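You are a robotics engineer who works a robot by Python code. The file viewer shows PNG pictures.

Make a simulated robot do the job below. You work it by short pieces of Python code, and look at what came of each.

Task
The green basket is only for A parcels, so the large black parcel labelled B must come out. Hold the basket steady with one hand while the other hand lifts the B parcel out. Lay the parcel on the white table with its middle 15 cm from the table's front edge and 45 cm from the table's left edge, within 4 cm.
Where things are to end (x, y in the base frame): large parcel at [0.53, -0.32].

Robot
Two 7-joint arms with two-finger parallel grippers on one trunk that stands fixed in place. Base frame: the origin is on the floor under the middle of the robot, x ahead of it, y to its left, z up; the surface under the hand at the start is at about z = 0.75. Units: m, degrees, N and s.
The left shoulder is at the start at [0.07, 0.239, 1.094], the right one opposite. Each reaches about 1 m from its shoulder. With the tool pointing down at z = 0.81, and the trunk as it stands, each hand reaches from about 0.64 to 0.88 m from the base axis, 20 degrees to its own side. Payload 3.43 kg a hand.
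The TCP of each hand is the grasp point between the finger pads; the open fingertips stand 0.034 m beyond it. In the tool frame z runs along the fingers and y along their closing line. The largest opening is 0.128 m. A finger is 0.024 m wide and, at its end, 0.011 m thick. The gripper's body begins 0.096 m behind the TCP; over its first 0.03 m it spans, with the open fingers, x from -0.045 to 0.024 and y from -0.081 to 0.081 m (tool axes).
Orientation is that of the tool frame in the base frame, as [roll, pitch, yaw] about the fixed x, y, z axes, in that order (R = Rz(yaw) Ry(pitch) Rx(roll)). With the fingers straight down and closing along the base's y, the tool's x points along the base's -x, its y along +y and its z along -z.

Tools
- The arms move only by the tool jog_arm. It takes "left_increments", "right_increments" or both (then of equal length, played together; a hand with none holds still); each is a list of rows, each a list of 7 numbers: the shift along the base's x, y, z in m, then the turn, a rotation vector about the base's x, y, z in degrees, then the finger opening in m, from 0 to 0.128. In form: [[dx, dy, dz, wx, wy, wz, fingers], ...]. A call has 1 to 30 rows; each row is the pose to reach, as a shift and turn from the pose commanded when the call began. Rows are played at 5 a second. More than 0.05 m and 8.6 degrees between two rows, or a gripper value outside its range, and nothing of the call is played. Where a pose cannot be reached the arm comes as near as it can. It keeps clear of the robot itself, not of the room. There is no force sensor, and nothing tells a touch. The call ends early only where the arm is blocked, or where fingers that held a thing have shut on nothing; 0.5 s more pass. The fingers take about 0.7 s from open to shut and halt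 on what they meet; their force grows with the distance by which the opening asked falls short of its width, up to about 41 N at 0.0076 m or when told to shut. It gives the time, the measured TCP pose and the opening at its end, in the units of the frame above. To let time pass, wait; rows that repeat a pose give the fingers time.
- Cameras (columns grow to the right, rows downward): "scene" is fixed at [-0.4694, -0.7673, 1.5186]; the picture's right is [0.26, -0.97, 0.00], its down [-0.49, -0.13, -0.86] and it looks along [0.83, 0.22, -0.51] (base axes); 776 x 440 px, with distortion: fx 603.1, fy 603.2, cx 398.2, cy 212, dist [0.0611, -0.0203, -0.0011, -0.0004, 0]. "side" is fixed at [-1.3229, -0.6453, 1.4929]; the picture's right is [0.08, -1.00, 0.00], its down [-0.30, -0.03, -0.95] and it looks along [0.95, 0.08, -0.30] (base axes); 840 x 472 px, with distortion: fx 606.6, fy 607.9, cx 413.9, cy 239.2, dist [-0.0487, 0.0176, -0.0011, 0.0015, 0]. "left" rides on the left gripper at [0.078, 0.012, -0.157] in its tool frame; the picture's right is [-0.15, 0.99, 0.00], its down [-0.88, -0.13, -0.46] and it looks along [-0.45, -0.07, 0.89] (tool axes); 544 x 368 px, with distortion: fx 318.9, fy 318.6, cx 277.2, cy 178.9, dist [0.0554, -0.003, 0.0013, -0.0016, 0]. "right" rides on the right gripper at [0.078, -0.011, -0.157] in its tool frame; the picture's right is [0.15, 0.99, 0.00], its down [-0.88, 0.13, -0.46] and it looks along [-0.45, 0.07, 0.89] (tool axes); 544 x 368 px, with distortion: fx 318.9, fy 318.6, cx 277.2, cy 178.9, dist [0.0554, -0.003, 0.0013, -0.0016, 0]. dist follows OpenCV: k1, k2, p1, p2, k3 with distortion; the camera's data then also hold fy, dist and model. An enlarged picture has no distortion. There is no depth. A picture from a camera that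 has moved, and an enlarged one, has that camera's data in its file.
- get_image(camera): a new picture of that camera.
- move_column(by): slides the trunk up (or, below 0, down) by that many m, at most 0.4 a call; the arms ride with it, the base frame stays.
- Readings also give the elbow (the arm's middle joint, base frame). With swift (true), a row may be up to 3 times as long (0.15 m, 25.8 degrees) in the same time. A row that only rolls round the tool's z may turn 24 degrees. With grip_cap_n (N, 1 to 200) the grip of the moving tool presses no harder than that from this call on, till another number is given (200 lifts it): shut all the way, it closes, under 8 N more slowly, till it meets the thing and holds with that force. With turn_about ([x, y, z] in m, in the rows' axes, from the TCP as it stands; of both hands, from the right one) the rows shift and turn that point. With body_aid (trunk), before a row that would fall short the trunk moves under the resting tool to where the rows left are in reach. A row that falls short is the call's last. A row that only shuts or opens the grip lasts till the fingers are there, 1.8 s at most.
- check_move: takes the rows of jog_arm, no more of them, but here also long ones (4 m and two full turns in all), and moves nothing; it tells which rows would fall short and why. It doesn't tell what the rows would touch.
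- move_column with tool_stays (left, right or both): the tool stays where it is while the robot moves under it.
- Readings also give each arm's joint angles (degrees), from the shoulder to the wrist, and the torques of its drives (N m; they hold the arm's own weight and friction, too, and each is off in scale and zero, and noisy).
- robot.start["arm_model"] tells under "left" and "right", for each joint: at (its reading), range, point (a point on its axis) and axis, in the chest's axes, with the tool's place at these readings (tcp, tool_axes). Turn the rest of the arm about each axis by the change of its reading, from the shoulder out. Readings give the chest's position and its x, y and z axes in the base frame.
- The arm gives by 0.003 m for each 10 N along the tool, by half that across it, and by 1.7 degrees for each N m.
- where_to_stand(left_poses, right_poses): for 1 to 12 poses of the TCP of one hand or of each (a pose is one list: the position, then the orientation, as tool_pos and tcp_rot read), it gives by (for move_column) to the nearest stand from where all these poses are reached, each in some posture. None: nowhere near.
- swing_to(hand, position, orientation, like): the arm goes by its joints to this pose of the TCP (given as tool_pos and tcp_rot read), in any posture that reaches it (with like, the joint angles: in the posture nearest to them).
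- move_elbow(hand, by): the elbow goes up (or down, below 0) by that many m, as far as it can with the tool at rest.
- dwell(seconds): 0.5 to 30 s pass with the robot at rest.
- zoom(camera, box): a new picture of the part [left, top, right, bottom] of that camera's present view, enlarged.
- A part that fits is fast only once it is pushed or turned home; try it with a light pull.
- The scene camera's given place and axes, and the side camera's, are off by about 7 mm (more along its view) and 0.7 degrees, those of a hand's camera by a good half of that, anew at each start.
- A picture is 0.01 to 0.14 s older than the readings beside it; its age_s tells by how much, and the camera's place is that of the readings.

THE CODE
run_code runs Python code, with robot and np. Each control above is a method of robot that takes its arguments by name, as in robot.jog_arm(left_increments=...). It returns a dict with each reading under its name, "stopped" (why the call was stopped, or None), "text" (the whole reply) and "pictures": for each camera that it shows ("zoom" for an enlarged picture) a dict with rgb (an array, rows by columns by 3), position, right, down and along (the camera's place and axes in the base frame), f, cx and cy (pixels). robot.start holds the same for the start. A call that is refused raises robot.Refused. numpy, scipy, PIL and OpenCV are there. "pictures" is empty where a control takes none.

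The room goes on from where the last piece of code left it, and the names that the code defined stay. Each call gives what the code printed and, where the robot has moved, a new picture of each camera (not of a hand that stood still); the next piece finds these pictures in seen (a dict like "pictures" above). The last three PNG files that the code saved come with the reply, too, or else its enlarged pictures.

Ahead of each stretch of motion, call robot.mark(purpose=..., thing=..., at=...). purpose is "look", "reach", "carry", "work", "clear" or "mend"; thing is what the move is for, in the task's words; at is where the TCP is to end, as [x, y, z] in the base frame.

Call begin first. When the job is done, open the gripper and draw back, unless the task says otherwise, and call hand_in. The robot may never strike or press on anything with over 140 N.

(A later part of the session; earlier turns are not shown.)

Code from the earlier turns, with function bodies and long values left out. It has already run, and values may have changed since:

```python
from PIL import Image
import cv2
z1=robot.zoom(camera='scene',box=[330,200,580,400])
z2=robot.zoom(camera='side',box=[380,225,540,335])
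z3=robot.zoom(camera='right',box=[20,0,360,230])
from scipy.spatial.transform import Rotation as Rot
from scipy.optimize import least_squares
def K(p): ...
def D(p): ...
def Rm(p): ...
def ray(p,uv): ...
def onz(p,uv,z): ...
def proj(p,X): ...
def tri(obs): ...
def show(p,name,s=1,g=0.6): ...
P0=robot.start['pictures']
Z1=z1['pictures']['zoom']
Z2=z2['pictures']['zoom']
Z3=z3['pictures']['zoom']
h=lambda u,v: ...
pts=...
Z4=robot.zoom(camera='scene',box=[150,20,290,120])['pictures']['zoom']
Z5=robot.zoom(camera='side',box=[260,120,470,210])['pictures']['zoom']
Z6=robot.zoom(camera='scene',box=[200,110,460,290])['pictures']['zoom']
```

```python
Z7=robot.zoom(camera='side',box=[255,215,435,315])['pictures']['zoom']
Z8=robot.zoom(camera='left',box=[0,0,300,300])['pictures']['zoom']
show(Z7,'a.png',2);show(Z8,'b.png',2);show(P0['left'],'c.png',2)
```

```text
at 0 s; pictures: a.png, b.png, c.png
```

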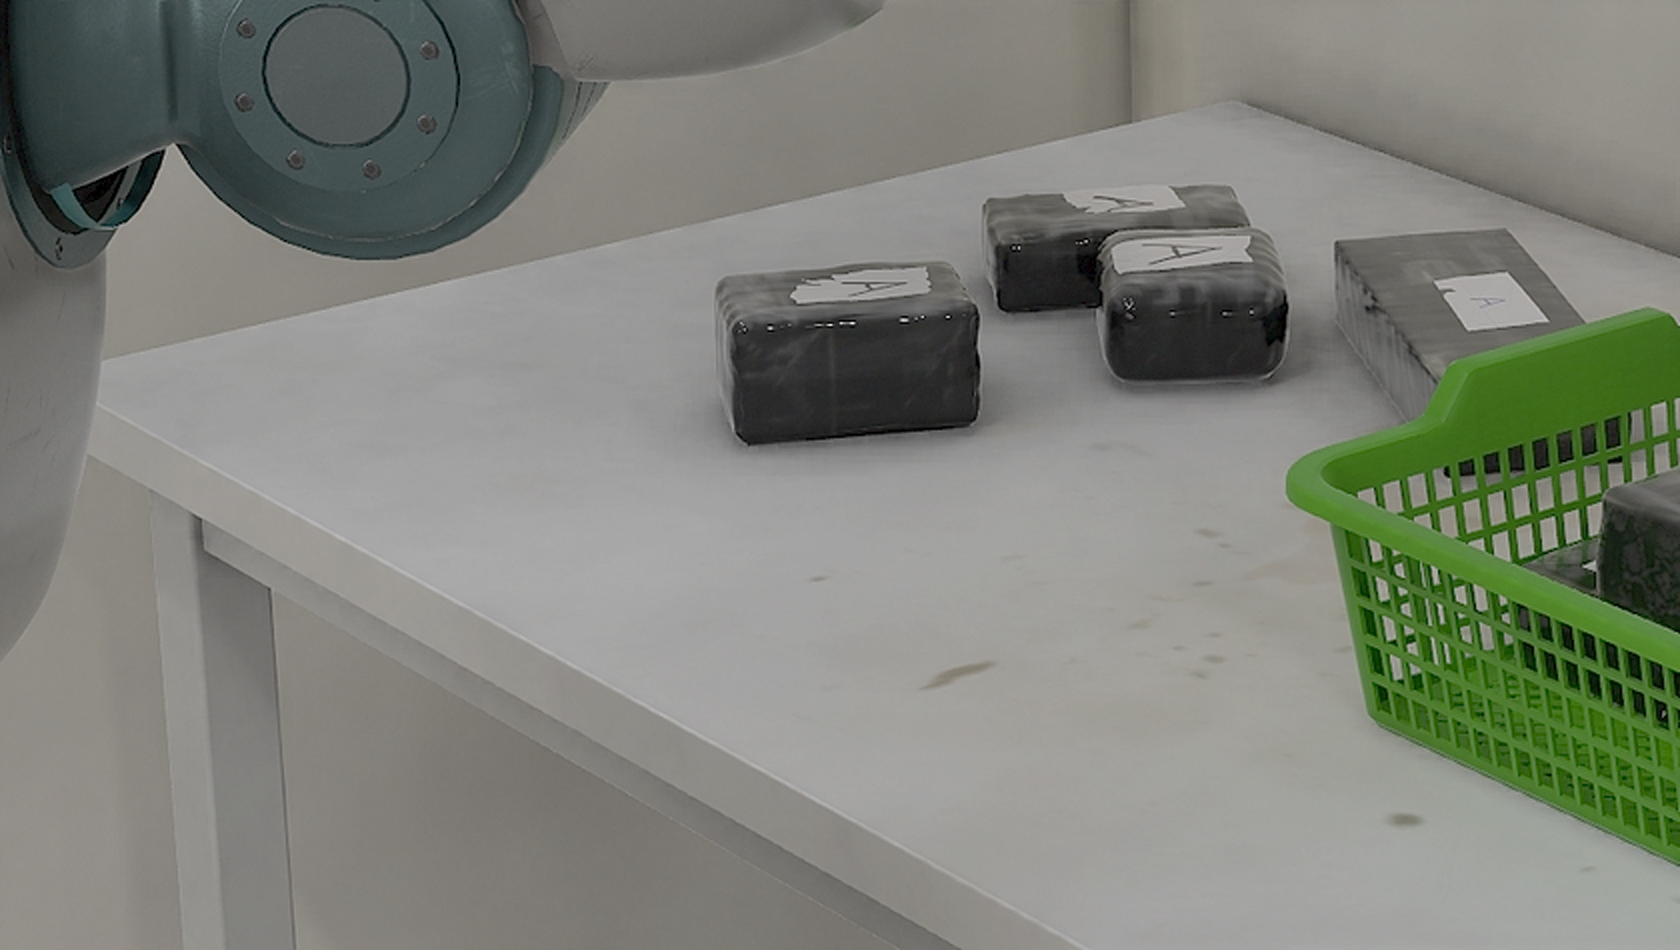

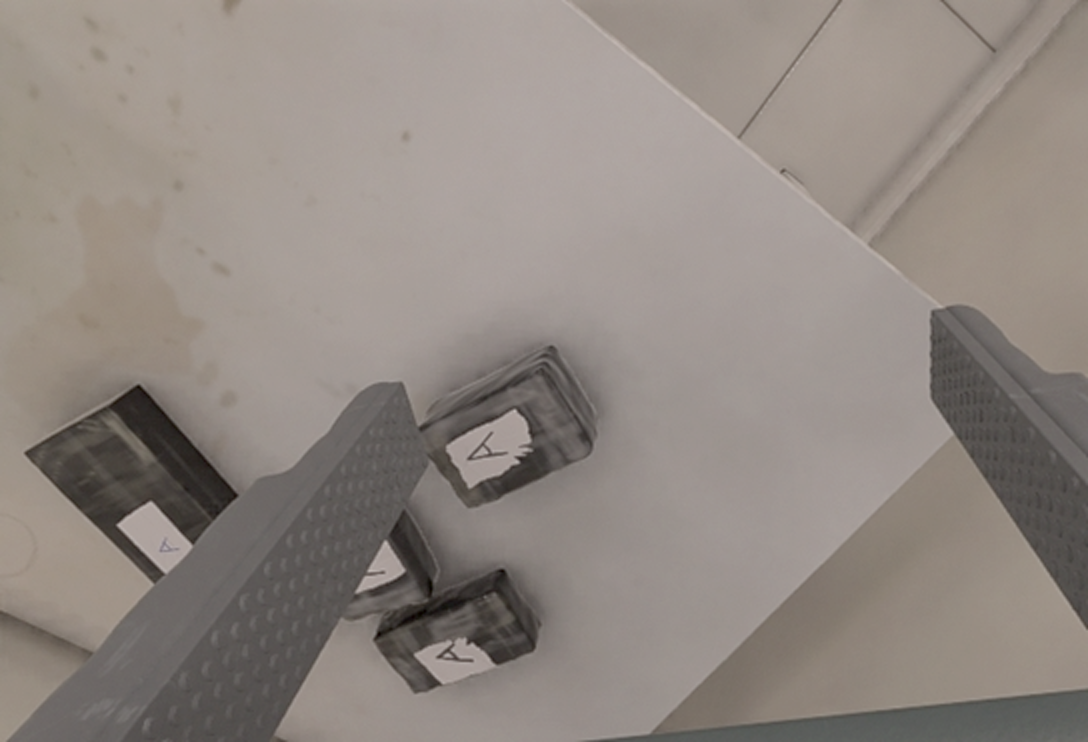

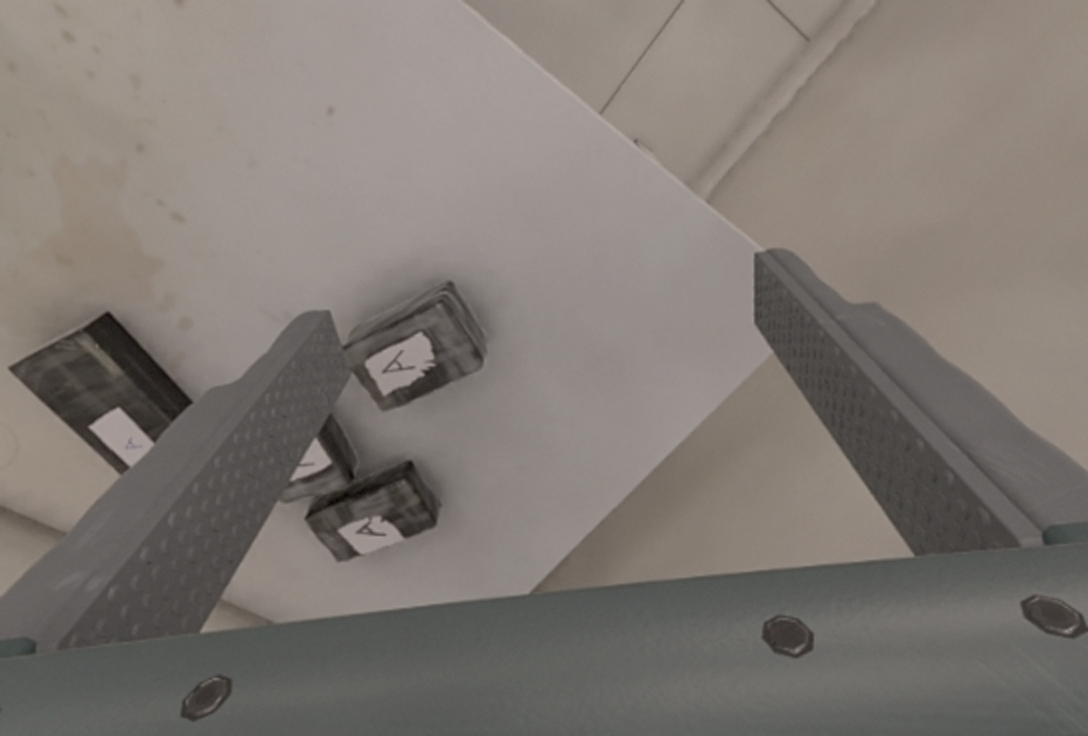

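```python
S=robot.start
def RT(r,hand): return Rot.from_euler('xyz',r[hand+'_tcp_rot'],degrees=True).as_matrix(),np.array(r[hand+'_tool_pos'])
def tip(r,hand,sx,sy):
    R,t=RT(r,hand); return t+R@np.array([sx*0.012,sy*r[hand+'_opening']/2,0.034])
L0,R0=P0['left'],P0['right']
cam={id(Z1):0,id(Z4):0,id(Z6):0,id(Z2):1,id(Z5):1,id(Z7):1,id(Z8):2,id(L0):2,id(Z3):3,id(R0):3}
known=[(tip(S,'left',1,1),Z4,(472,731)),(tip(S,'left',-1,1),Z4,(524,699)),(tip(S,'left',1,-1),Z4,(975,789)),
(tip(S,'left',1,1),Z5,(146,636)),(tip(S,'left',-1,1),Z5,(161,628)),(tip(S,'right',1,1),Z5,(1118,729)),(tip(S,'right',1,-1),Z5,(1467,737)),(tip(S,'right',1,-1),Z6,(1252,274)),
(tip(S,'left',1,-1),L0,(330,310)),(tip(S,'left',-1,-1),L0,(351,372)),(tip(S,'left',1,1),L0,(755,253)),(tip(S,'left',-1,1),L0,(755,321)),
(tip(S,'right',1,-1),R0,(333,228)),(tip(S,'right',-1,-1),R0,(333,299)),(tip(S,'right',1,1),R0,(763,290)),(tip(S,'right',-1,1),R0,(742,355))]
feat={k:[(p,uv) for p,uv in zip((Z1,Z2,Z3),pts[k]) if uv] for k in ['lab1','lab2','lab3','lab4','spot','hole_far','hole_near','hole_far2']}
feat['spot'].append((Z7,(1405,820)))
for k,v in {'s2':[(559,668),(819,578),(406,136),(851,335)],'s3':[(880,644),(1208,533),(221,268),(678,374)],'s4':[(843,707),(1203,583),(178,186),(687,321)],'s5':[(829,804),(1214,659),(99,54),(693,237)],
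 'll1':[(1130,461),(1468,331),(152,501),(561,508)],'ll2':[(1197,456),(1549,321),(117,524),(526,516)]}.items(): feat[k]=list(zip((Z6,Z7,Z8,R0),v))
for i,(a,b) in enumerate(zip([(866,572),(1021,481),(1178,387)],[(196,372),(380,277),(574,179)])): feat['as%d'%i]=[(Z5,a),(Z6,b)]
for i,(a,b,c) in enumerate(zip([(385,157),(482,166),(723,187)],[(141,303),(201,304),(344,306)],[(1053,616),(788,636),(206,697)])): feat['gs%d'%i]=[(Z4,a),(Z5,b),(L0,c)]
def corr(p,c):
    q=dict(p);R=Rm(p);R2=Rot.from_rotvec(c[3:]).as_matrix()@R
    q['position']=np.array(p['position'])+R.T@c[:3];q['right'],q['down'],q['along']=R2;return q
tablef=['spot','s2','s3','s4','s5']
def BA():
    names=list(feat)
    X0=np.array([tri([(p,h(*uv)) for p,uv in feat[k]])[0] for k in names])
    def res(x):
        C=x[:24].reshape(4,6);X=x[25:].reshape(-1,3);r=[]
        for P,p,uv in known: r+=list((proj(corr(p,C[cam[id(p)]]),P)[0]-h(*uv))/2.0)
        for k,P in zip(names,X):
            for p,uv in feat[k]: r+=list((proj(corr(p,C[cam[id(p)]]),P)[0]-h(*uv))/0.8)
            if k in tablef: r.append((P[2]-x[24])/0.0005)
        for i in range(4):
            s=1 if i<2 else .55
            r+=list(C[i,:3]/(np.array([.005,.005,.009])*s))+list(C[i,3:]/(np.radians(.5)*s))
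        return np.array(r)
    o=least_squares(res,np.r_[np.zeros(24),.75,X0.ravel()],loss='soft_l1',x_scale=0.01)
    C=o.x[:24].reshape(4,6);print(C,'table',o.x[24],'rms',np.sqrt((o.fun**2).mean()),np.abs(o.fun).max())
    return C,dict(zip(names,o.x[25:].reshape(-1,3)))
C,XF=BA()
for k,v in XF.items(): print(k,v)
cc=lambda p: corr(p,C[cam[id(p)]])
for k,v in pts.items():
    obs=[(cc(p),h(*uv)) for p,uv in zip((Z1,Z2,Z3),v) if uv]
    print(k,*tri(obs))
```

```text
[[-0.0064  0.0014  0.0067  0.0132 -0.012   0.0033]
 [ 0.0016  0.0005  0.0125  0.0041  0.0016  0.0001]
 [ 0.0036 -0.0045  0.0074  0.003  -0.0015  0.0039]
 [ 0.0022  0.0039  0.0082 -0.0028 -0.0027  0.001 ]] table 0.7518630617331892 rms 0.7182715290981011 6.839590322674809
lab1 [ 0.3965 -0.5963  0.8417]
lab2 [ 0.4347 -0.6333  0.842 ]
lab3 [ 0.4101 -0.659   0.8434]
lab4 [ 0.3702 -0.6242  0.8428]
spot [ 0.3517 -0.4774  0.7519]
hole_far [ 0.5885 -0.5888  0.827 ]
hole_near [ 0.4497 -0.4528  0.829 ]
hole_far2 [ 0.5893 -0.6215  0.8268]
s2 [ 0.5466 -0.2468  0.7519]
s3 [ 0.6037 -0.3801  0.7518]
s4 [ 0.5536 -0.3847  0.7518]
s5 [ 0.4828 -0.398   0.7518]
ll1 [ 0.7365 -0.4641  0.7872]
ll2 [ 0.7497 -0.4943  0.7875]
as0 [ 0.0385 -0.4243  1.1986]
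as1 [ 0.0452 -0.4685  1.2246]
as2 [ 0.0498 -0.5135  1.2512]
gs0 [ 0.5727 -0.0472  1.1877]
gs1 [ 0.5728 -0.0711  1.1877]
gs2 [ 0.5726 -0.1294  1.1877]
lab1 [ 0.3965 -0.5963  0.8417] [0.0005, 0.0005, 0.0002]
lab2 [ 0.4347 -0.6333  0.8419] [0.0002, 0.0001, 0.0003]
lab3 [ 0.4102 -0.659   0.8433] [0.0004, 0.0004, 0.0002]
lab4 [ 0.3701 -0.6242  0.8427] [0.0002, 0.0003, 0.0002]
spot [ 0.3517 -0.4774  0.752 ] [0.0001, 0.0002, 0.0003]
B_nl [ 0.4355 -0.536   0.8347] [0.0009, 0.0004, 0.0013]
B_fl [ 0.4974 -0.6001  0.8374] [0.0007, 0.0007, 0.0003]
B_fr [ 0.3786 -0.7208  0.8431] [0.0006, 0.0003, 0.0004]
B_nr [ 0.315  -0.6541  0.8383] [0.0002, 0.0002]
hL_near_top [ 0.4918 -0.4807  0.8598] [0.0, 0.0]
hL_far_top [ 0.5613 -0.5449  0.8577] [0.0002, 0.0002]
hR_near_top [ 0.2711 -0.7103  0.8585] [0.0, 0.0]
hR_far_top [ 0.3369 -0.7732  0.8562] [0.0003, 0.0003]
hole_far [ 0.5885 -0.5887  0.8272] [0.0008, 0.0007, 0.0006]
hole_near [ 0.4497 -0.4529  0.8291] [0.0, 0.0]
hole_far2 [ 0.5895 -0.6216  0.8266] [0.0009, 0.0004, 0.0007]
hole_fr [ 0.4083 -0.8078  0.8252] [0.0, 0.0]
at 0 s; pictures: none, as the robot has not moved
```

```python
for P,p,uv in known: print(cam[id(p)],proj(cc(p),P)[0]-h(*uv),proj(p,P)[0]-h(*uv))
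def ortho(p,z,x0,x1,y0,y1,res=0.0006,grid=0.05):
    xs=np.arange(x1,x0,-res);ys=np.arange(y1,y0,-res)
    Y,X=np.meshgrid(ys,xs);W=np.stack([X,Y,np.full_like(X,z)],-1).reshape(-1,3)
    c=(W-p['position'])@Rm(p).T;x=c[:,0]/c[:,2];y=c[:,1]/c[:,2];k=D(p);r2=x*x+y*y;f=1+k[0]*r2+k[1]*r2*r2
    u=(x*f+2*k[2]*x*y+k[3]*(r2+2*x*x))*p['f']+p['cx'];v=(y*f+k[2]*(r2+2*y*y)+2*k[3]*x*y)*p.get('fy',p['f'])+p['cy']
    im=cv2.remap((255*(p['rgb']/255.)**.6).astype(np.uint8),u.reshape(X.shape).astype('f4'),v.reshape(X.shape).astype('f4'),cv2.INTER_CUBIC)
    for g in np.arange(np.ceil(x0/grid)*grid,x1,grid):
        r=int((x1-g)/res);cv2.line(im,(0,r),(im.shape[1],r),(255,255,0),1);cv2.putText(im,'%.2f'%g,(2,r-2),0,.45,(255,0,0),1)
    for g in np.arange(np.ceil(y0/grid)*grid,y1,grid):
        r=int((y1-g)/res);cv2.line(im,(r,0),(r,im.shape[0]),(255,255,0),1);cv2.putText(im,'%.2f'%g,(r+2,12),0,.45,(255,0,0),1)
    return im
Image.fromarray(ortho(cc(R0),0.752,0.2,0.9,-0.9,0.0,0.0008)).save('a.png')
Image.fromarray(ortho(cc(Z3),0.84,0.2,0.7,-0.9,-0.35)).save('b.png')
Image.fromarray(ortho(cc(Z1),0.84,0.2,0.7,-0.9,-0.35)).save('c.png')
```

```text
0 [-0.1248  1.2741] [27.6893 47.7543]
0 [ 0.9173 -0.3   ] [28.4673 46.1966]
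0 [-2.8071  0.1747] [21.168  45.0986]
1 [-0.0905  0.5608] [ 1.497  12.5138]
1 [ 0.9661 -1.7954] [ 2.4482 10.1784]
1 [ 1.5048 -0.524 ] [ 0.3049 11.3127]
1 [-0.0438 -0.8039] [-2.4879 11.0173]
0 [-0.6135 -0.4998] [ 6.8642 21.4647]
2 [ 0.8075 -1.4818] [11.1567 -6.3133]
2 [1.708  1.5299] [11.2363 -4.2537]
2 [-0.8769 -2.2183] [ 1.6154 -7.0572]
2 [-0.7821  0.7843] [ 1.7436 -5.0832]
3 [ 1.4746 -0.6763] [10.6587  7.8647]
3 [1.8499 1.9048] [10.607   8.3577]
3 [-0.7482 -1.003 ] [-0.6263  5.5513]
3 [-1.2956  1.1716] [-0.7041  6.0475]
at 0 s; pictures: a.png, b.png, c.png
```

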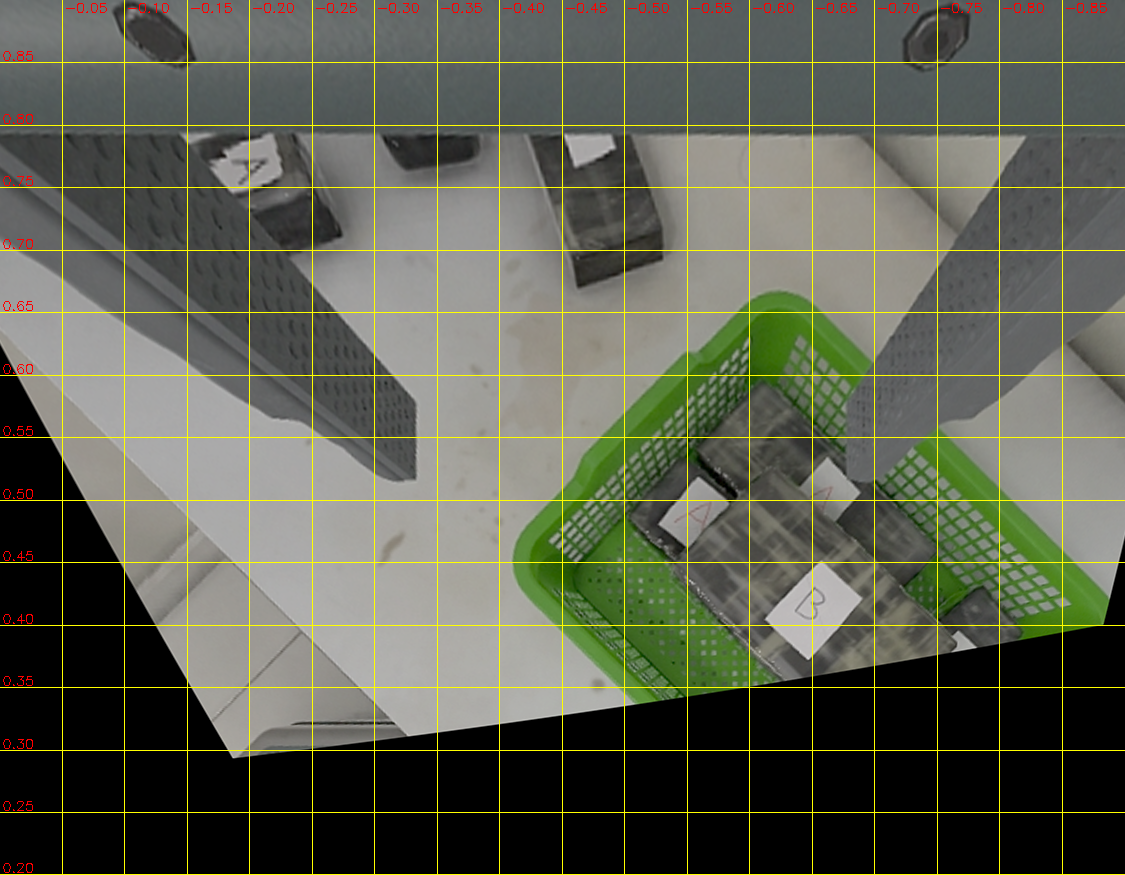

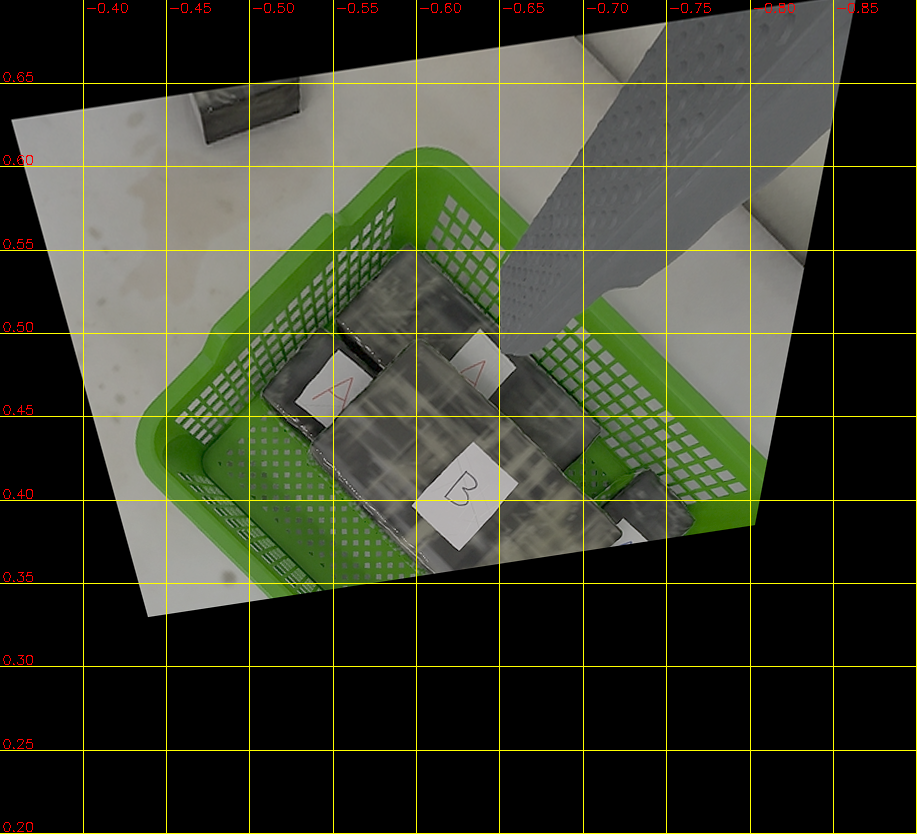

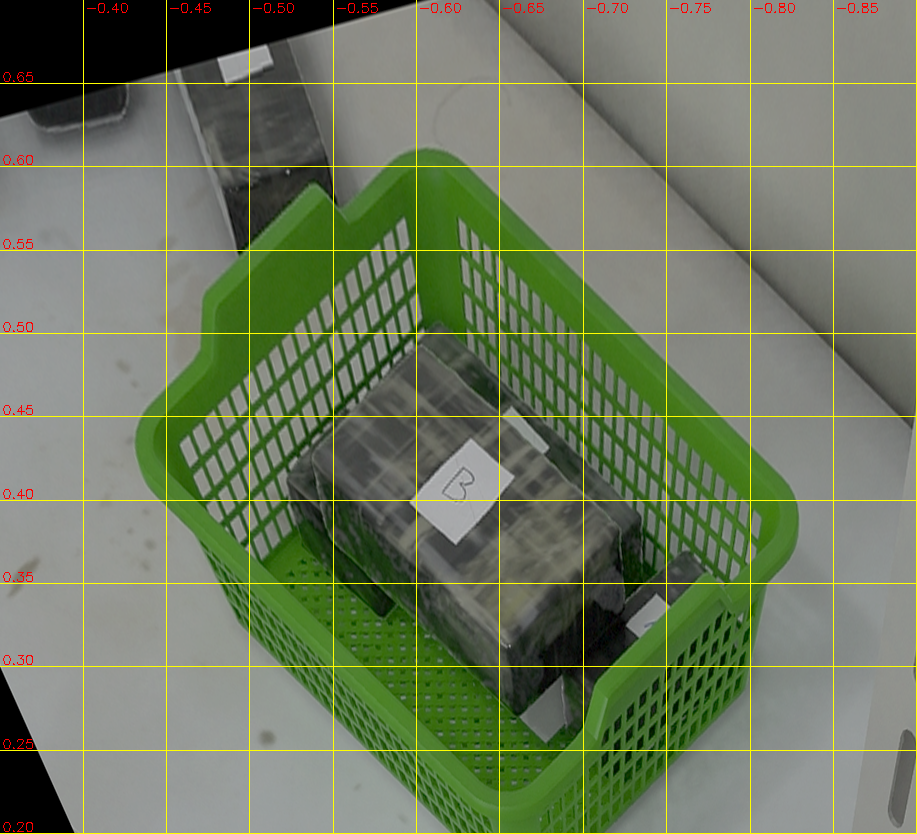

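```python
AM=S['arm_model']
def fk(hand,q,r=S,dz=0):
    m=AM[hand];R=np.eye(3);t=np.zeros(3);P=[]
    for i in range(7):
        p=np.array(m['point'][i]);a=np.array(m['axis'][i]);a=a/np.linalg.norm(a)
        P.append(R@p+t)
        Ri=Rot.from_rotvec(a*np.radians(q[i]-m['at'][i])).as_matrix()
        t=R@(p-Ri@p)+t;R=R@Ri
    P.append(R@np.array(m['tcp'])+t)
    A=np.array(r['chest axes']).T;c=np.array(r['chest position'])+[0,0,dz]
    return np.array(P)@A.T+c,A@R@np.array(m['tool_axes']).T
print(fk('left',S['left_joint angles']))
U=np.array([1,1,0])/2**.5;V=np.array([1,-1,0])/2**.5;Zh=np.array([0,0,1.])
def frame(z,y):
    z=np.array(z,float);z/=np.linalg.norm(z);y=np.array(y,float);y=y-z*(y@z);y/=np.linalg.norm(y);return np.stack([np.cross(y,z),y,z],1)
eul=lambda R:Rot.from_matrix(R).as_euler('xyz',degrees=True)
def ik(hand,p,R,q0,dzr=(-.3,.2),r=S,marg=0):
    rg=np.array(AM[hand]['range']);lo=np.r_[rg[:,0]+marg,dzr[0]*100-1e-3];hi=np.r_[rg[:,1]-marg,dzr[1]*100+1e-3]
    x0=np.clip(np.r_[q0,0],lo+1e-4,hi-1e-4)
    def res(x):
        P,Rr=fk(hand,x[:7],r,x[7]/100);return np.r_[(P[-1]-p)*1000,Rot.from_matrix(Rr@R.T).as_rotvec()*2000,(x-x0)*0.005]
    o=least_squares(res,x0,bounds=(lo,hi),max_nfev=80)
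    return o.x,np.linalg.norm(o.fun[:3])
q0=S['left_joint angles']
for th in (30,45,60,75):
    s,c=np.sin(np.radians(th)),np.cos(np.radians(th))
    for nm,p,zt,yt in [('end',[0.468,-0.457,.835],V*s-Zh*c,U),('long',[0.405,-0.455,.835],-U*s-Zh*c,-V),('corner',[0.435,-0.44,.835],np.array([0,-s,-c]),[0,c,-s])]:
        R=frame(zt,yt);pp=np.array(p)-0.02*R[:,2]
        x,e=ik('left',pp,R,q0);print(th,nm,x.round(0),round(e,1))
Z9=robot.zoom(camera='scene',box=[335,215,435,295])['pictures']['zoom'];cam[id(Z9)]=0
Z10=robot.zoom(camera='side',box=[380,240,460,305])['pictures']['zoom'];cam[id(Z10)]=1
Z11=robot.zoom(camera='right',box=[240,20,390,160])['pictures']['zoom'];cam[id(Z11)]=3
show(Z9,'a.png',2);show(Z10,'b.png',2);show(Z11,'c.png',2)
```

```text
(array([[ 0.0704,  0.1632,  1.0948],
       [ 0.0704,  0.2394,  1.0948],
       [ 0.1971,  0.2337,  1.1158],
       [ 0.4892,  0.191 ,  1.1777],
       [ 0.5431,  0.104 ,  1.2247],
       [ 0.5906, -0.0973,  1.3226],
       [ 0.5906, -0.0973,  1.2676],
       [ 0.5909, -0.0974,  1.0866]]), array([[-1.    , -0.0016,  0.0012],
       [-0.0015,  1.    ,  0.0001],
       [-0.0012,  0.0001, -1.    ]]))
30 end [126. -23. -90.  73. 102. -68.  55. -26.] 69.3
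30 long [ 90. -23. -90.  66. 112. -69. 130.  -4.] 69.7
30 corner [107. -23. -90.  73. 104. -58.  96. -15.] 15.5
45 end [129. -23. -90.  78.  88. -60.  67. -30.] 33.8
45 long [ 90. -23. -90.  60. 128. -64. 119.  -8.] 39.0
45 corner [ 93. -23. -63.  77.  80. -71.  99. -26.] 0.0
60 end [125. -23. -90.  87.  62. -60.  86. -30.] 14.9
60 long [ 90. -23. -90.  55. 146. -62. 108. -13.] 19.0
60 corner [ 82. -23. -53.  86.  66. -70.  99. -30.] 0.0
75 end [116. -23. -90.  95.  35. -69.  97. -30.] 12.6
75 long [ 90. -23. -90.  51. 163. -62.  98. -19.] 8.2
75 corner [ 68. -22. -51.  94.  56. -61.  96. -30.] 0.0
at 0 s; pictures: a.png, b.png, c.png
```

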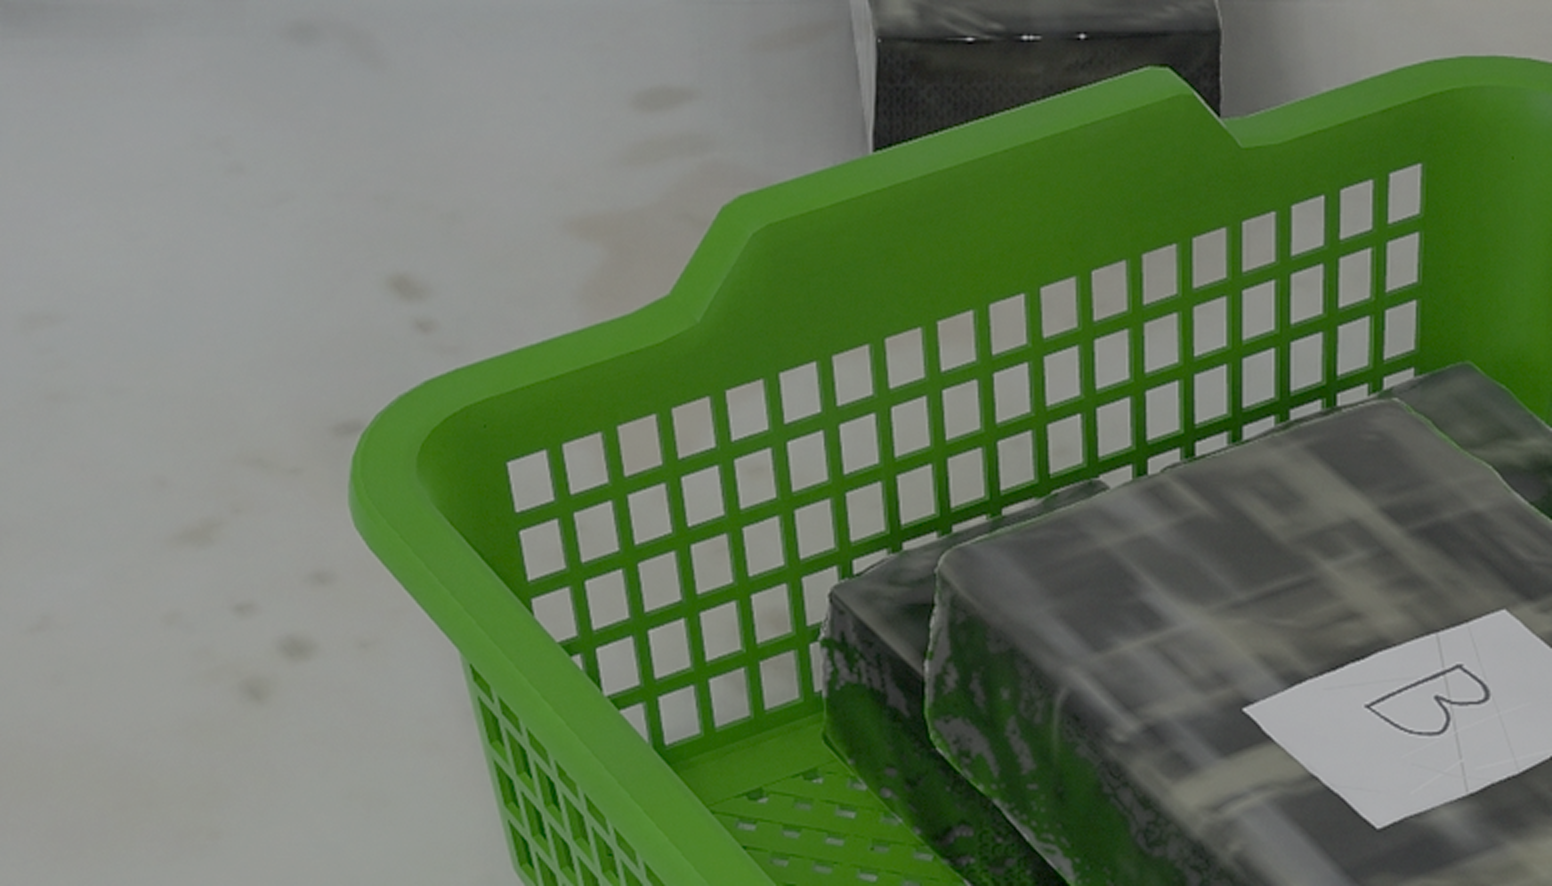

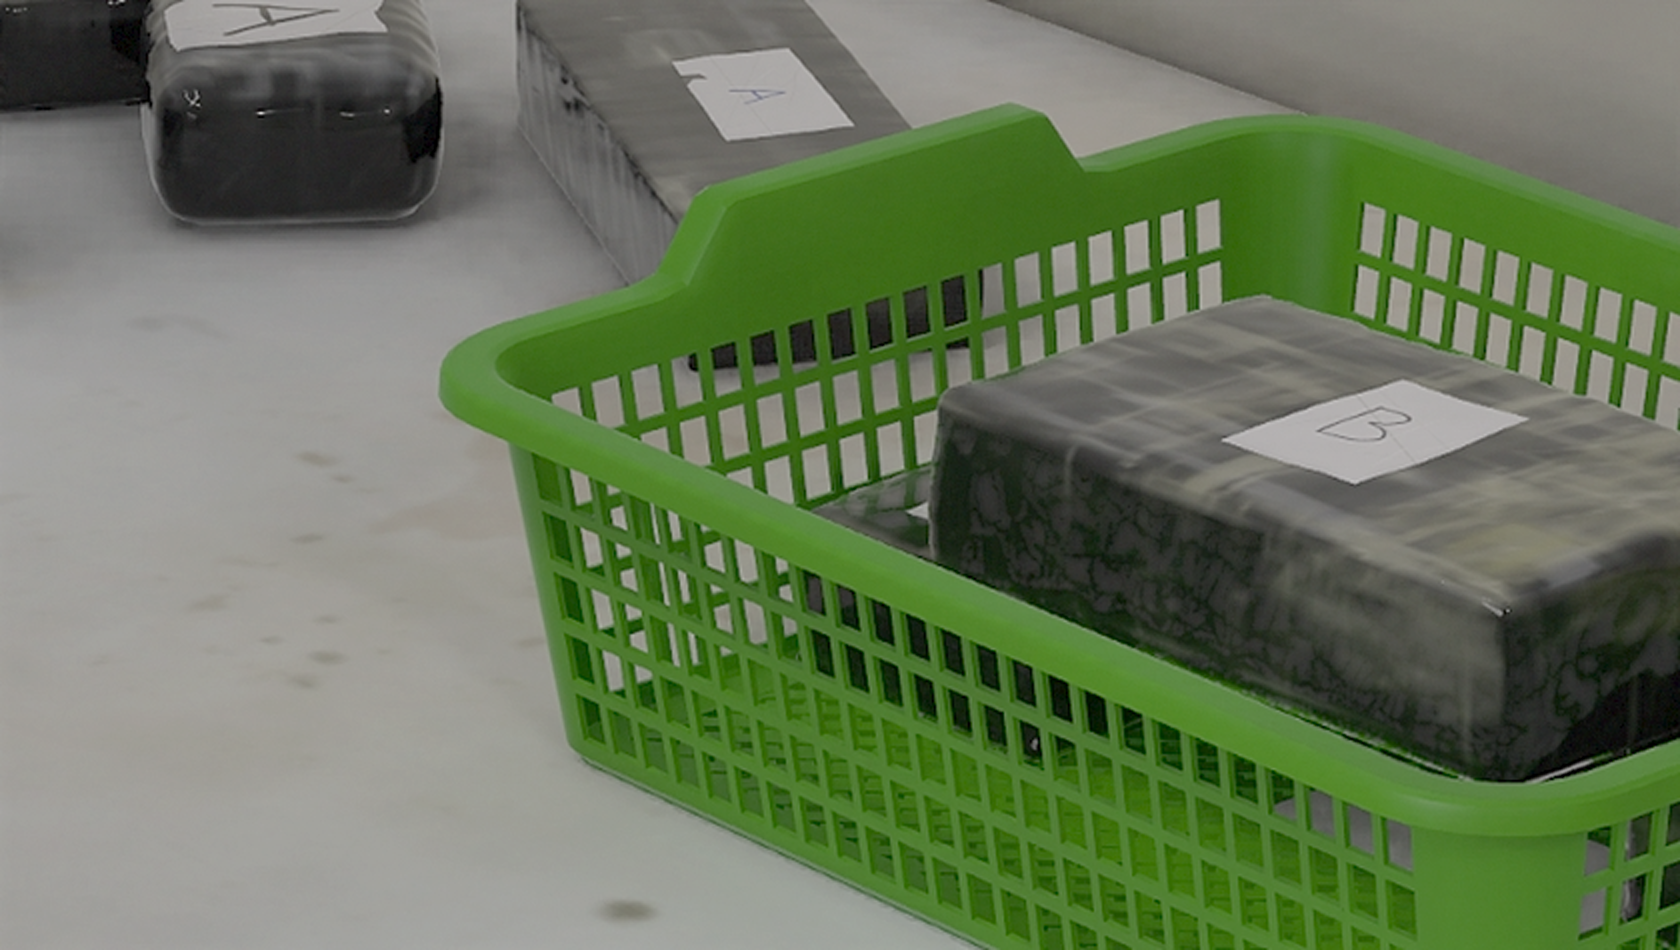

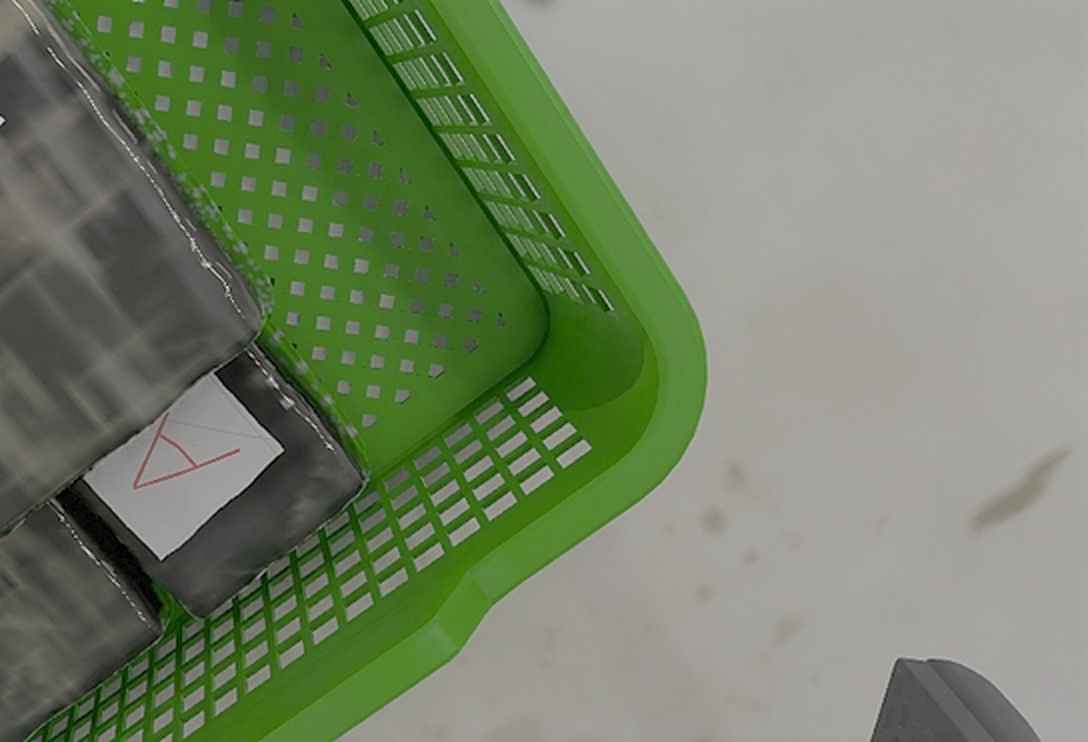

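```python
for k,v in {'hb':[(698,321),(686,285),(470,571)],'ht':[(754,232),(724,209),(433,622)],'hbf':[(1241,147),(1084,170),None],'hole':[(507,461),None,(591,449)],'Atop':[(833,592),None,(362,487)]}.items():
    print(k,*tri([(cc(p),h(*uv)) for p,uv in zip((Z9,Z10,Z11),v) if uv]))
print('outer')
for uv in [(500,0),(600,158),(680,283),(700,325),(708,370),(700,420),(680,462),(650,494),(493,603)]: 
    X=onz(cc(Z11),h(*uv),0.837);print(X,round(X@U,4),round(X@V,4))
print('inner')
for uv in [(448,0),(600,250),(645,325),(659,375),(652,412),(630,450),(470,571)]: 
    X=onz(cc(Z11),h(*uv),0.842);print(X,round(X@U,4),round(X@V,4))
print('scene inner',[onz(cc(Z9),h(*uv),0.842) for uv in [(470,405),(430,432),(416,465),(432,505),(680,775)]])
print('scene outer',[onz(cc(Z9),h(*uv),0.837) for uv in [(350,490),(365,545),(460,648)]])
for th in (38,42,45,50,55):
    s,c=np.sin(np.radians(th)),np.cos(np.radians(th))
    R=frame([0,-s,-c],[0,c,-s]);pp=np.array([0.435,-0.438,.838])-0.02*R[:,2]
    for dz in (0,-.1):
        x,e=ik('left',pp,R,q0,(dz,dz));print(th,x.round(0),round(e,1),fk('left',x[:7],dz=dz)[0][3])
    print(robot.where_to_stand(left_poses=[list(pp)+list(eul(R))])['text'])
```

```text
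hb [ 0.4818 -0.4779  0.8413] [0.0003, 0.0001, 0.0003]
ht [ 0.4911 -0.4857  0.8556] [0.0003, 0.0005, 0.0002]
hbf [ 0.5631 -0.5597  0.8418] [0.0001, 0.0001]
hole [ 0.4512 -0.452   0.8268] [0.0001, 0.0001]
Atop [ 0.4791 -0.504   0.7883] [0.0, 0.0]
outer
[ 0.3577 -0.4939  0.837 ] -0.0964 0.6021
[ 0.3852 -0.466   0.837 ] -0.0571 0.6019
[ 0.4086 -0.4421  0.837 ] -0.0237 0.6015
[ 0.417  -0.4353  0.837 ] -0.0129 0.6026
[ 0.4267 -0.4309  0.837 ] -0.003 0.6064
[ 0.4383 -0.4299  0.837 ] 0.0059 0.614
[ 0.4488 -0.4322  0.837 ] 0.0117 0.623
[ 0.4575 -0.4376  0.837 ] 0.0141 0.6329
[ 0.4903 -0.4699  0.837 ] 0.0144 0.679
inner
[ 0.3593 -0.5052  0.842 ] -0.1032 0.6113
[ 0.4037 -0.4626  0.842 ] -0.0417 0.6125
[ 0.4181 -0.4489  0.842 ] -0.0217 0.6131
[ 0.4286 -0.4431  0.842 ] -0.0102 0.6164
[ 0.4372 -0.4427  0.842 ] -0.0039 0.6222
[ 0.4467 -0.4458  0.842 ] 0.0006 0.6311
[ 0.4815 -0.4777  0.842 ] 0.0026 0.6783
scene inner [array([ 0.4453, -0.4473,  0.842 ]), array([ 0.4357, -0.4431,  0.842 ]), array([ 0.4256, -0.4439,  0.842 ]), array([ 0.4152, -0.4502,  0.842 ]), array([ 0.3549, -0.5121,  0.842 ])]
scene outer [array([ 0.4222, -0.4328,  0.837 ]), array([ 0.4076, -0.4405,  0.837 ]), array([ 0.3842, -0.4651,  0.837 ])]
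38 [ 73. -21. -81.  78.  67. -63.  97.  -0.] 0.0 [0.4422 0.0535 0.9863]
38 [ 82. -23. -75.  78.  73. -69.  99. -10.] 0.0 [0.4515 0.0458 0.9516]
by: 0.0
42 [ 72. -19. -82.  81.  65. -59.  98.  -0.] 0.0 [0.4461 0.0675 0.977 ]
42 [ 81. -21. -75.  82.  71. -65. 100. -10.] 0.0 [0.4565 0.0591 0.9398]
by: 0.0
45 [ 71. -18. -82.  83.  63. -56.  99.  -0.] 0.0 [0.4469 0.077  0.9666]
45 [ 80. -19. -76.  84.  71. -61. 101. -10.] 0.0 [0.4607 0.0699 0.9358]
by: 0.0
50 [ 69. -16. -83.  85.  61. -51. 100.  -0.] 0.0 [0.4491 0.0927 0.9547]
50 [ 72. -18. -71.  87.  63. -63.  99. -10.] 0.0 [0.4518 0.0748 0.885 ]
by: 0.0
55 [ 67. -14. -84.  87.  58. -45. 101.  -0.] 0.0 [0.4491 0.1068 0.9412]
55 [ 67. -18. -69.  89.  59. -61.  97. -10.] 0.0 [0.4425 0.0815 0.8492]
by: 0.0
at 0 s; pictures: scene, side
```

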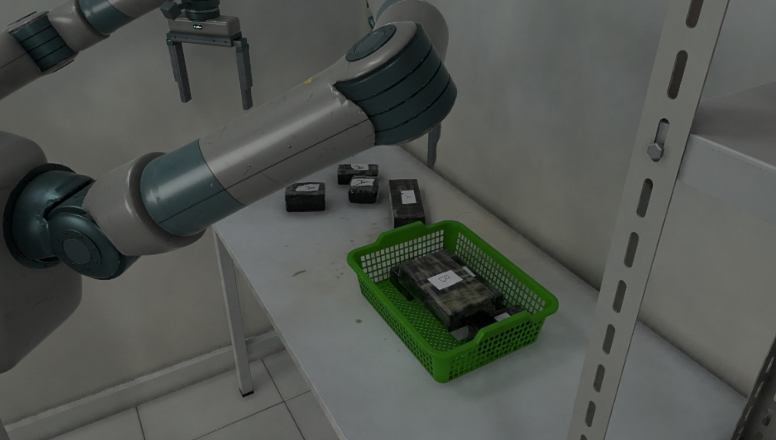

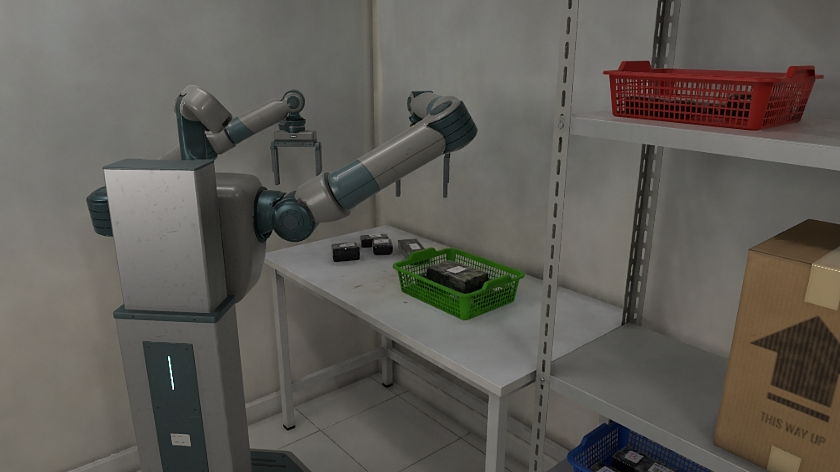

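```python
cam[id(P0['scene'])]=0;cam[id(P0['side'])]=1
print('post bolt',tri([(cc(P0['scene']),h(1309,298)),(cc(P0['side']),h(1122,250))]))
cmd={hd:[RT(S,hd)[1],RT(S,hd)[0],0.128] for hd in('left','right')}
def bez(P,t):
    P=[np.array(p,float) for p in P]
    while len(P)>1: P=[a*(1-t)+b*t for a,b in zip(P,P[1:])]
    return P[0]
sm=lambda t:(lambda t:t*t*(3-2*t))(min(1,max(0,t)))
def path(hd,ctrl,R1=None,g=None,n=10,rot=(0,1),gr=(0,1),win=(0,1)):
    p0,R0_,g0=cmd[hd];R1=R0_ if R1 is None else R1;g=g0 if g is None else g
    w=Rot.from_matrix(R1@R0_.T).as_rotvec(degrees=True)
    T=np.linspace(0,1,200);Q=np.array([bez([p0]+list(ctrl),t) for t in T]);L=np.r_[0,np.cumsum(np.linalg.norm(np.diff(Q,axis=0),axis=1))]+T*1e-9;L/=L[-1]
    rows=[]
    for i in range(1,n+1):
        t=min(1,max(0,(i/n-win[0])/(win[1]-win[0])));p=bez([p0]+list(ctrl),np.interp(sm(t),L,T))
        rows.append([float(x) for x in np.r_[p-p0,w*sm((t-rot[0])/(rot[1]-rot[0])),g0+(g-g0)*sm((t-gr[0])/(gr[1]-gr[0]))]])
    return rows
def go(left=None,right=None,**kw):
    a={k+'_increments':v for k,v in (('left',left),('right',right)) if v}
    r=robot.jog_arm(**a,**kw)
    for hd,v in (('left',left),('right',right)):
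        if v: e=np.array(v[-1]);cmd[hd]=[cmd[hd][0]+e[:3],Rot.from_rotvec(e[3:6],degrees=True).as_matrix()@cmd[hd][1],e[6]]
    print(r['text'],r['stopped']);print({k:(v[0],eul(v[1])) for k,v in cmd.items()});return r
s,c=np.sin(np.radians(40)),np.cos(np.radians(40))
RL=frame([0,-s,-c],[0,c,-s]);pL=np.array([0.434,-0.4378,0.838])-0.018*RL[:,2]
RR=frame([0,0,-1],-V);pB=np.array([0.4066,-0.628,0.838])
rl=path('left',[pL-0.16*RL[:,2],pL-0.06*RL[:,2]],RL,0.05,n=14,rot=(0,.9))
rr=path('right',[pB+[0,0,.19],pB+[0,0,.09]],RR,0.128,n=14,rot=(0,.9))
print(robot.check_move(left_increments=rl,right_increments=rr)['text'])
e=np.array(rl[-1]);e[:3]+=0.06*RL[:,2];f=np.array(rr[-1]);f[2]-=.09
print(robot.check_move(left_increments=rl+[list(e)],right_increments=rr+[list(f)])['text'])
for yaw in (45,70,90):
  for z in (0.96,0.795):
    print(yaw,z,ik('right',np.array([.53,-.32,z]),Rot.from_euler('z',yaw-45,degrees=True).as_matrix()@RR,S['right_joint angles'],(0,0)))
```

```text
post bolt (array([-0.0438, -0.8377,  1.3318]), [0.0002, 0.0002])
every row is in reach
every row is in reach
45 0.96 (array([-42.3726, 132.994 ,  39.8223, 114.0407, 114.747 , -68.7802,
         3.3696,  -0.001 ]), np.float64(0.0004216118297311575))
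45 0.795 (array([-62.28  , 132.4798,  39.6132, 115.2898,  95.9367, -56.4231,
        12.7161,  -0.001 ]), np.float64(0.00035209341357364033))
70 0.96 (array([-46.9014, 129.8407,  47.1735, 114.0375, 111.662 , -73.725 ,
       -19.3912,   0.0009]), np.float64(0.0004471376434153098))
70 0.795 (array([-62.0224, 132.696 ,  39.1769, 115.2872,  96.1063, -56.0833,
       -12.3269,  -0.001 ]), np.float64(0.0014818174937146374))
90 0.96 (array([-49.1959, 128.5802,  50.6994, 114.036 , 110.3868, -75.9452,
       -38.5057,   0.0009]), np.float64(0.000431927940885001))
90 0.795 (array([-62.6719, 132.1721,  40.2695, 115.2861,  95.6923, -56.9249,
       -32.2213,  -0.001 ]), np.float64(0.00023483841327760153))
at 0 s; pictures: scene, side
```

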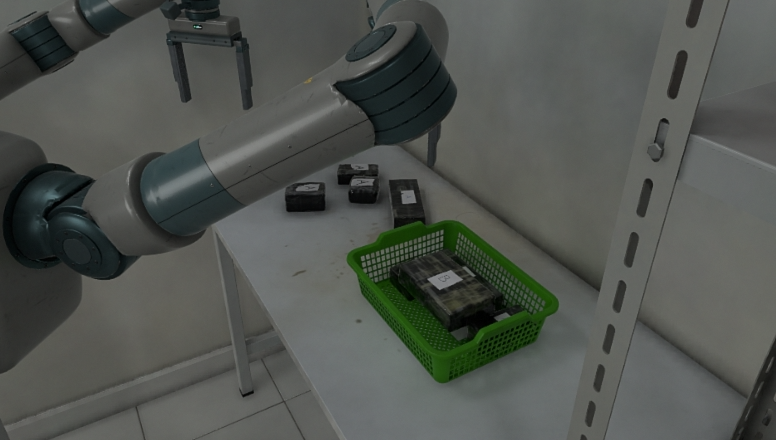

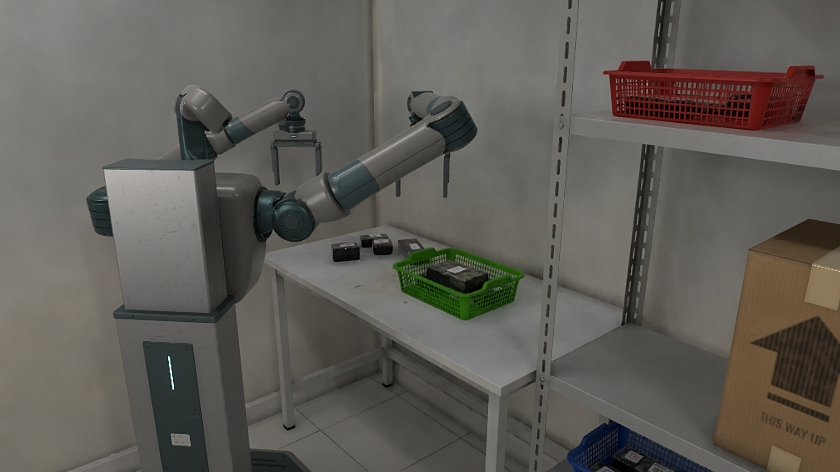

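```python
robot.mark(purpose='reach',thing='green basket',at=[float(x) for x in pL])
rl=path('left',[pL-0.16*RL[:,2],pL-0.04*RL[:,2]],RL,0.05,n=15,rot=(0,.9))
r=go(left=rl)
A=robot.zoom(camera='side',box=[345,205,465,305])['pictures']['zoom'];cam[id(A)]=1
B=robot.zoom(camera='right',box=[260,10,460,160])['pictures']['zoom'];cam[id(B)]=3
E=robot.get_image(camera='left')['pictures']['left'];cam[id(E)]=2
def over(p,name,P,s=2):
    im=cv2.resize((255*(p['rgb']/255.)**.6).astype(np.uint8),None,fx=s,fy=s,interpolation=cv2.INTER_CUBIC)
    for uv in proj(cc(p),P): cv2.circle(im,tuple(int(round((x+.5)*s-.5)) for x in uv),3,(255,0,0),-1)
    Image.fromarray(im).save(name)
P=[tip(r,'left',a,b) for a in(1,-1) for b in (1,-1)]+[[0.4345,-0.4298,.837],[0.433,-0.4425,.8415]]
over(A,'a.png',P);over(B,'b.png',P);over(E,'c.png',P)
```

```text
clock: 4.3
left_tool_pos: [0.4329, -0.3981, 0.8835]
left_tcp_rot: [-139.7, 0.3, 179.9]
left_opening: 0.0508
left_joint angles: [79.6, -16.0, -84.3, 87.3, 70.2, -58.7, 103.7]
left_joint torques: [16.68, -2.8, 9.16, 2.33, -0.23, 0.88, -0.16]
left_elbow: [0.4666, 0.0913, 1.0232]
right_tool_pos: [0.429, -0.5198, 1.0942]
right_tcp_rot: [179.9, -0.1, -179.9]
right_opening: 0.1278
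right_joint angles: [0.4, 119.6, 10.8, 107.5, 121.4, -90.7, 20.4]
right_joint torques: [8.66, 26.05, 7.66, -3.7, 0.01, 0.06, 0.17]
right_elbow: [0.1019, -0.6106, 1.3096]
left joints allow a turn about the tool's z of: [280.0, -80.0]
trunk travel left (down, up): [-0.574, 0.366]
chest position: [0.0038, -0.0033, 1.0937]
chest axes: [[1.0, 0.0, -0.0031], [0.0, 1.0, 0.0029], [0.0031, -0.0029, 1.0]] None
{'left': (array([ 0.434 , -0.4005,  0.8824]), array([-140.,    0.,  180.])), 'right': (array([ 0.4292, -0.5199,  1.0942]), array([ 179.9,   -0.1, -179.9]))}
at 4 s; pictures: scene, left, side, a.png, b.png, c.png
```

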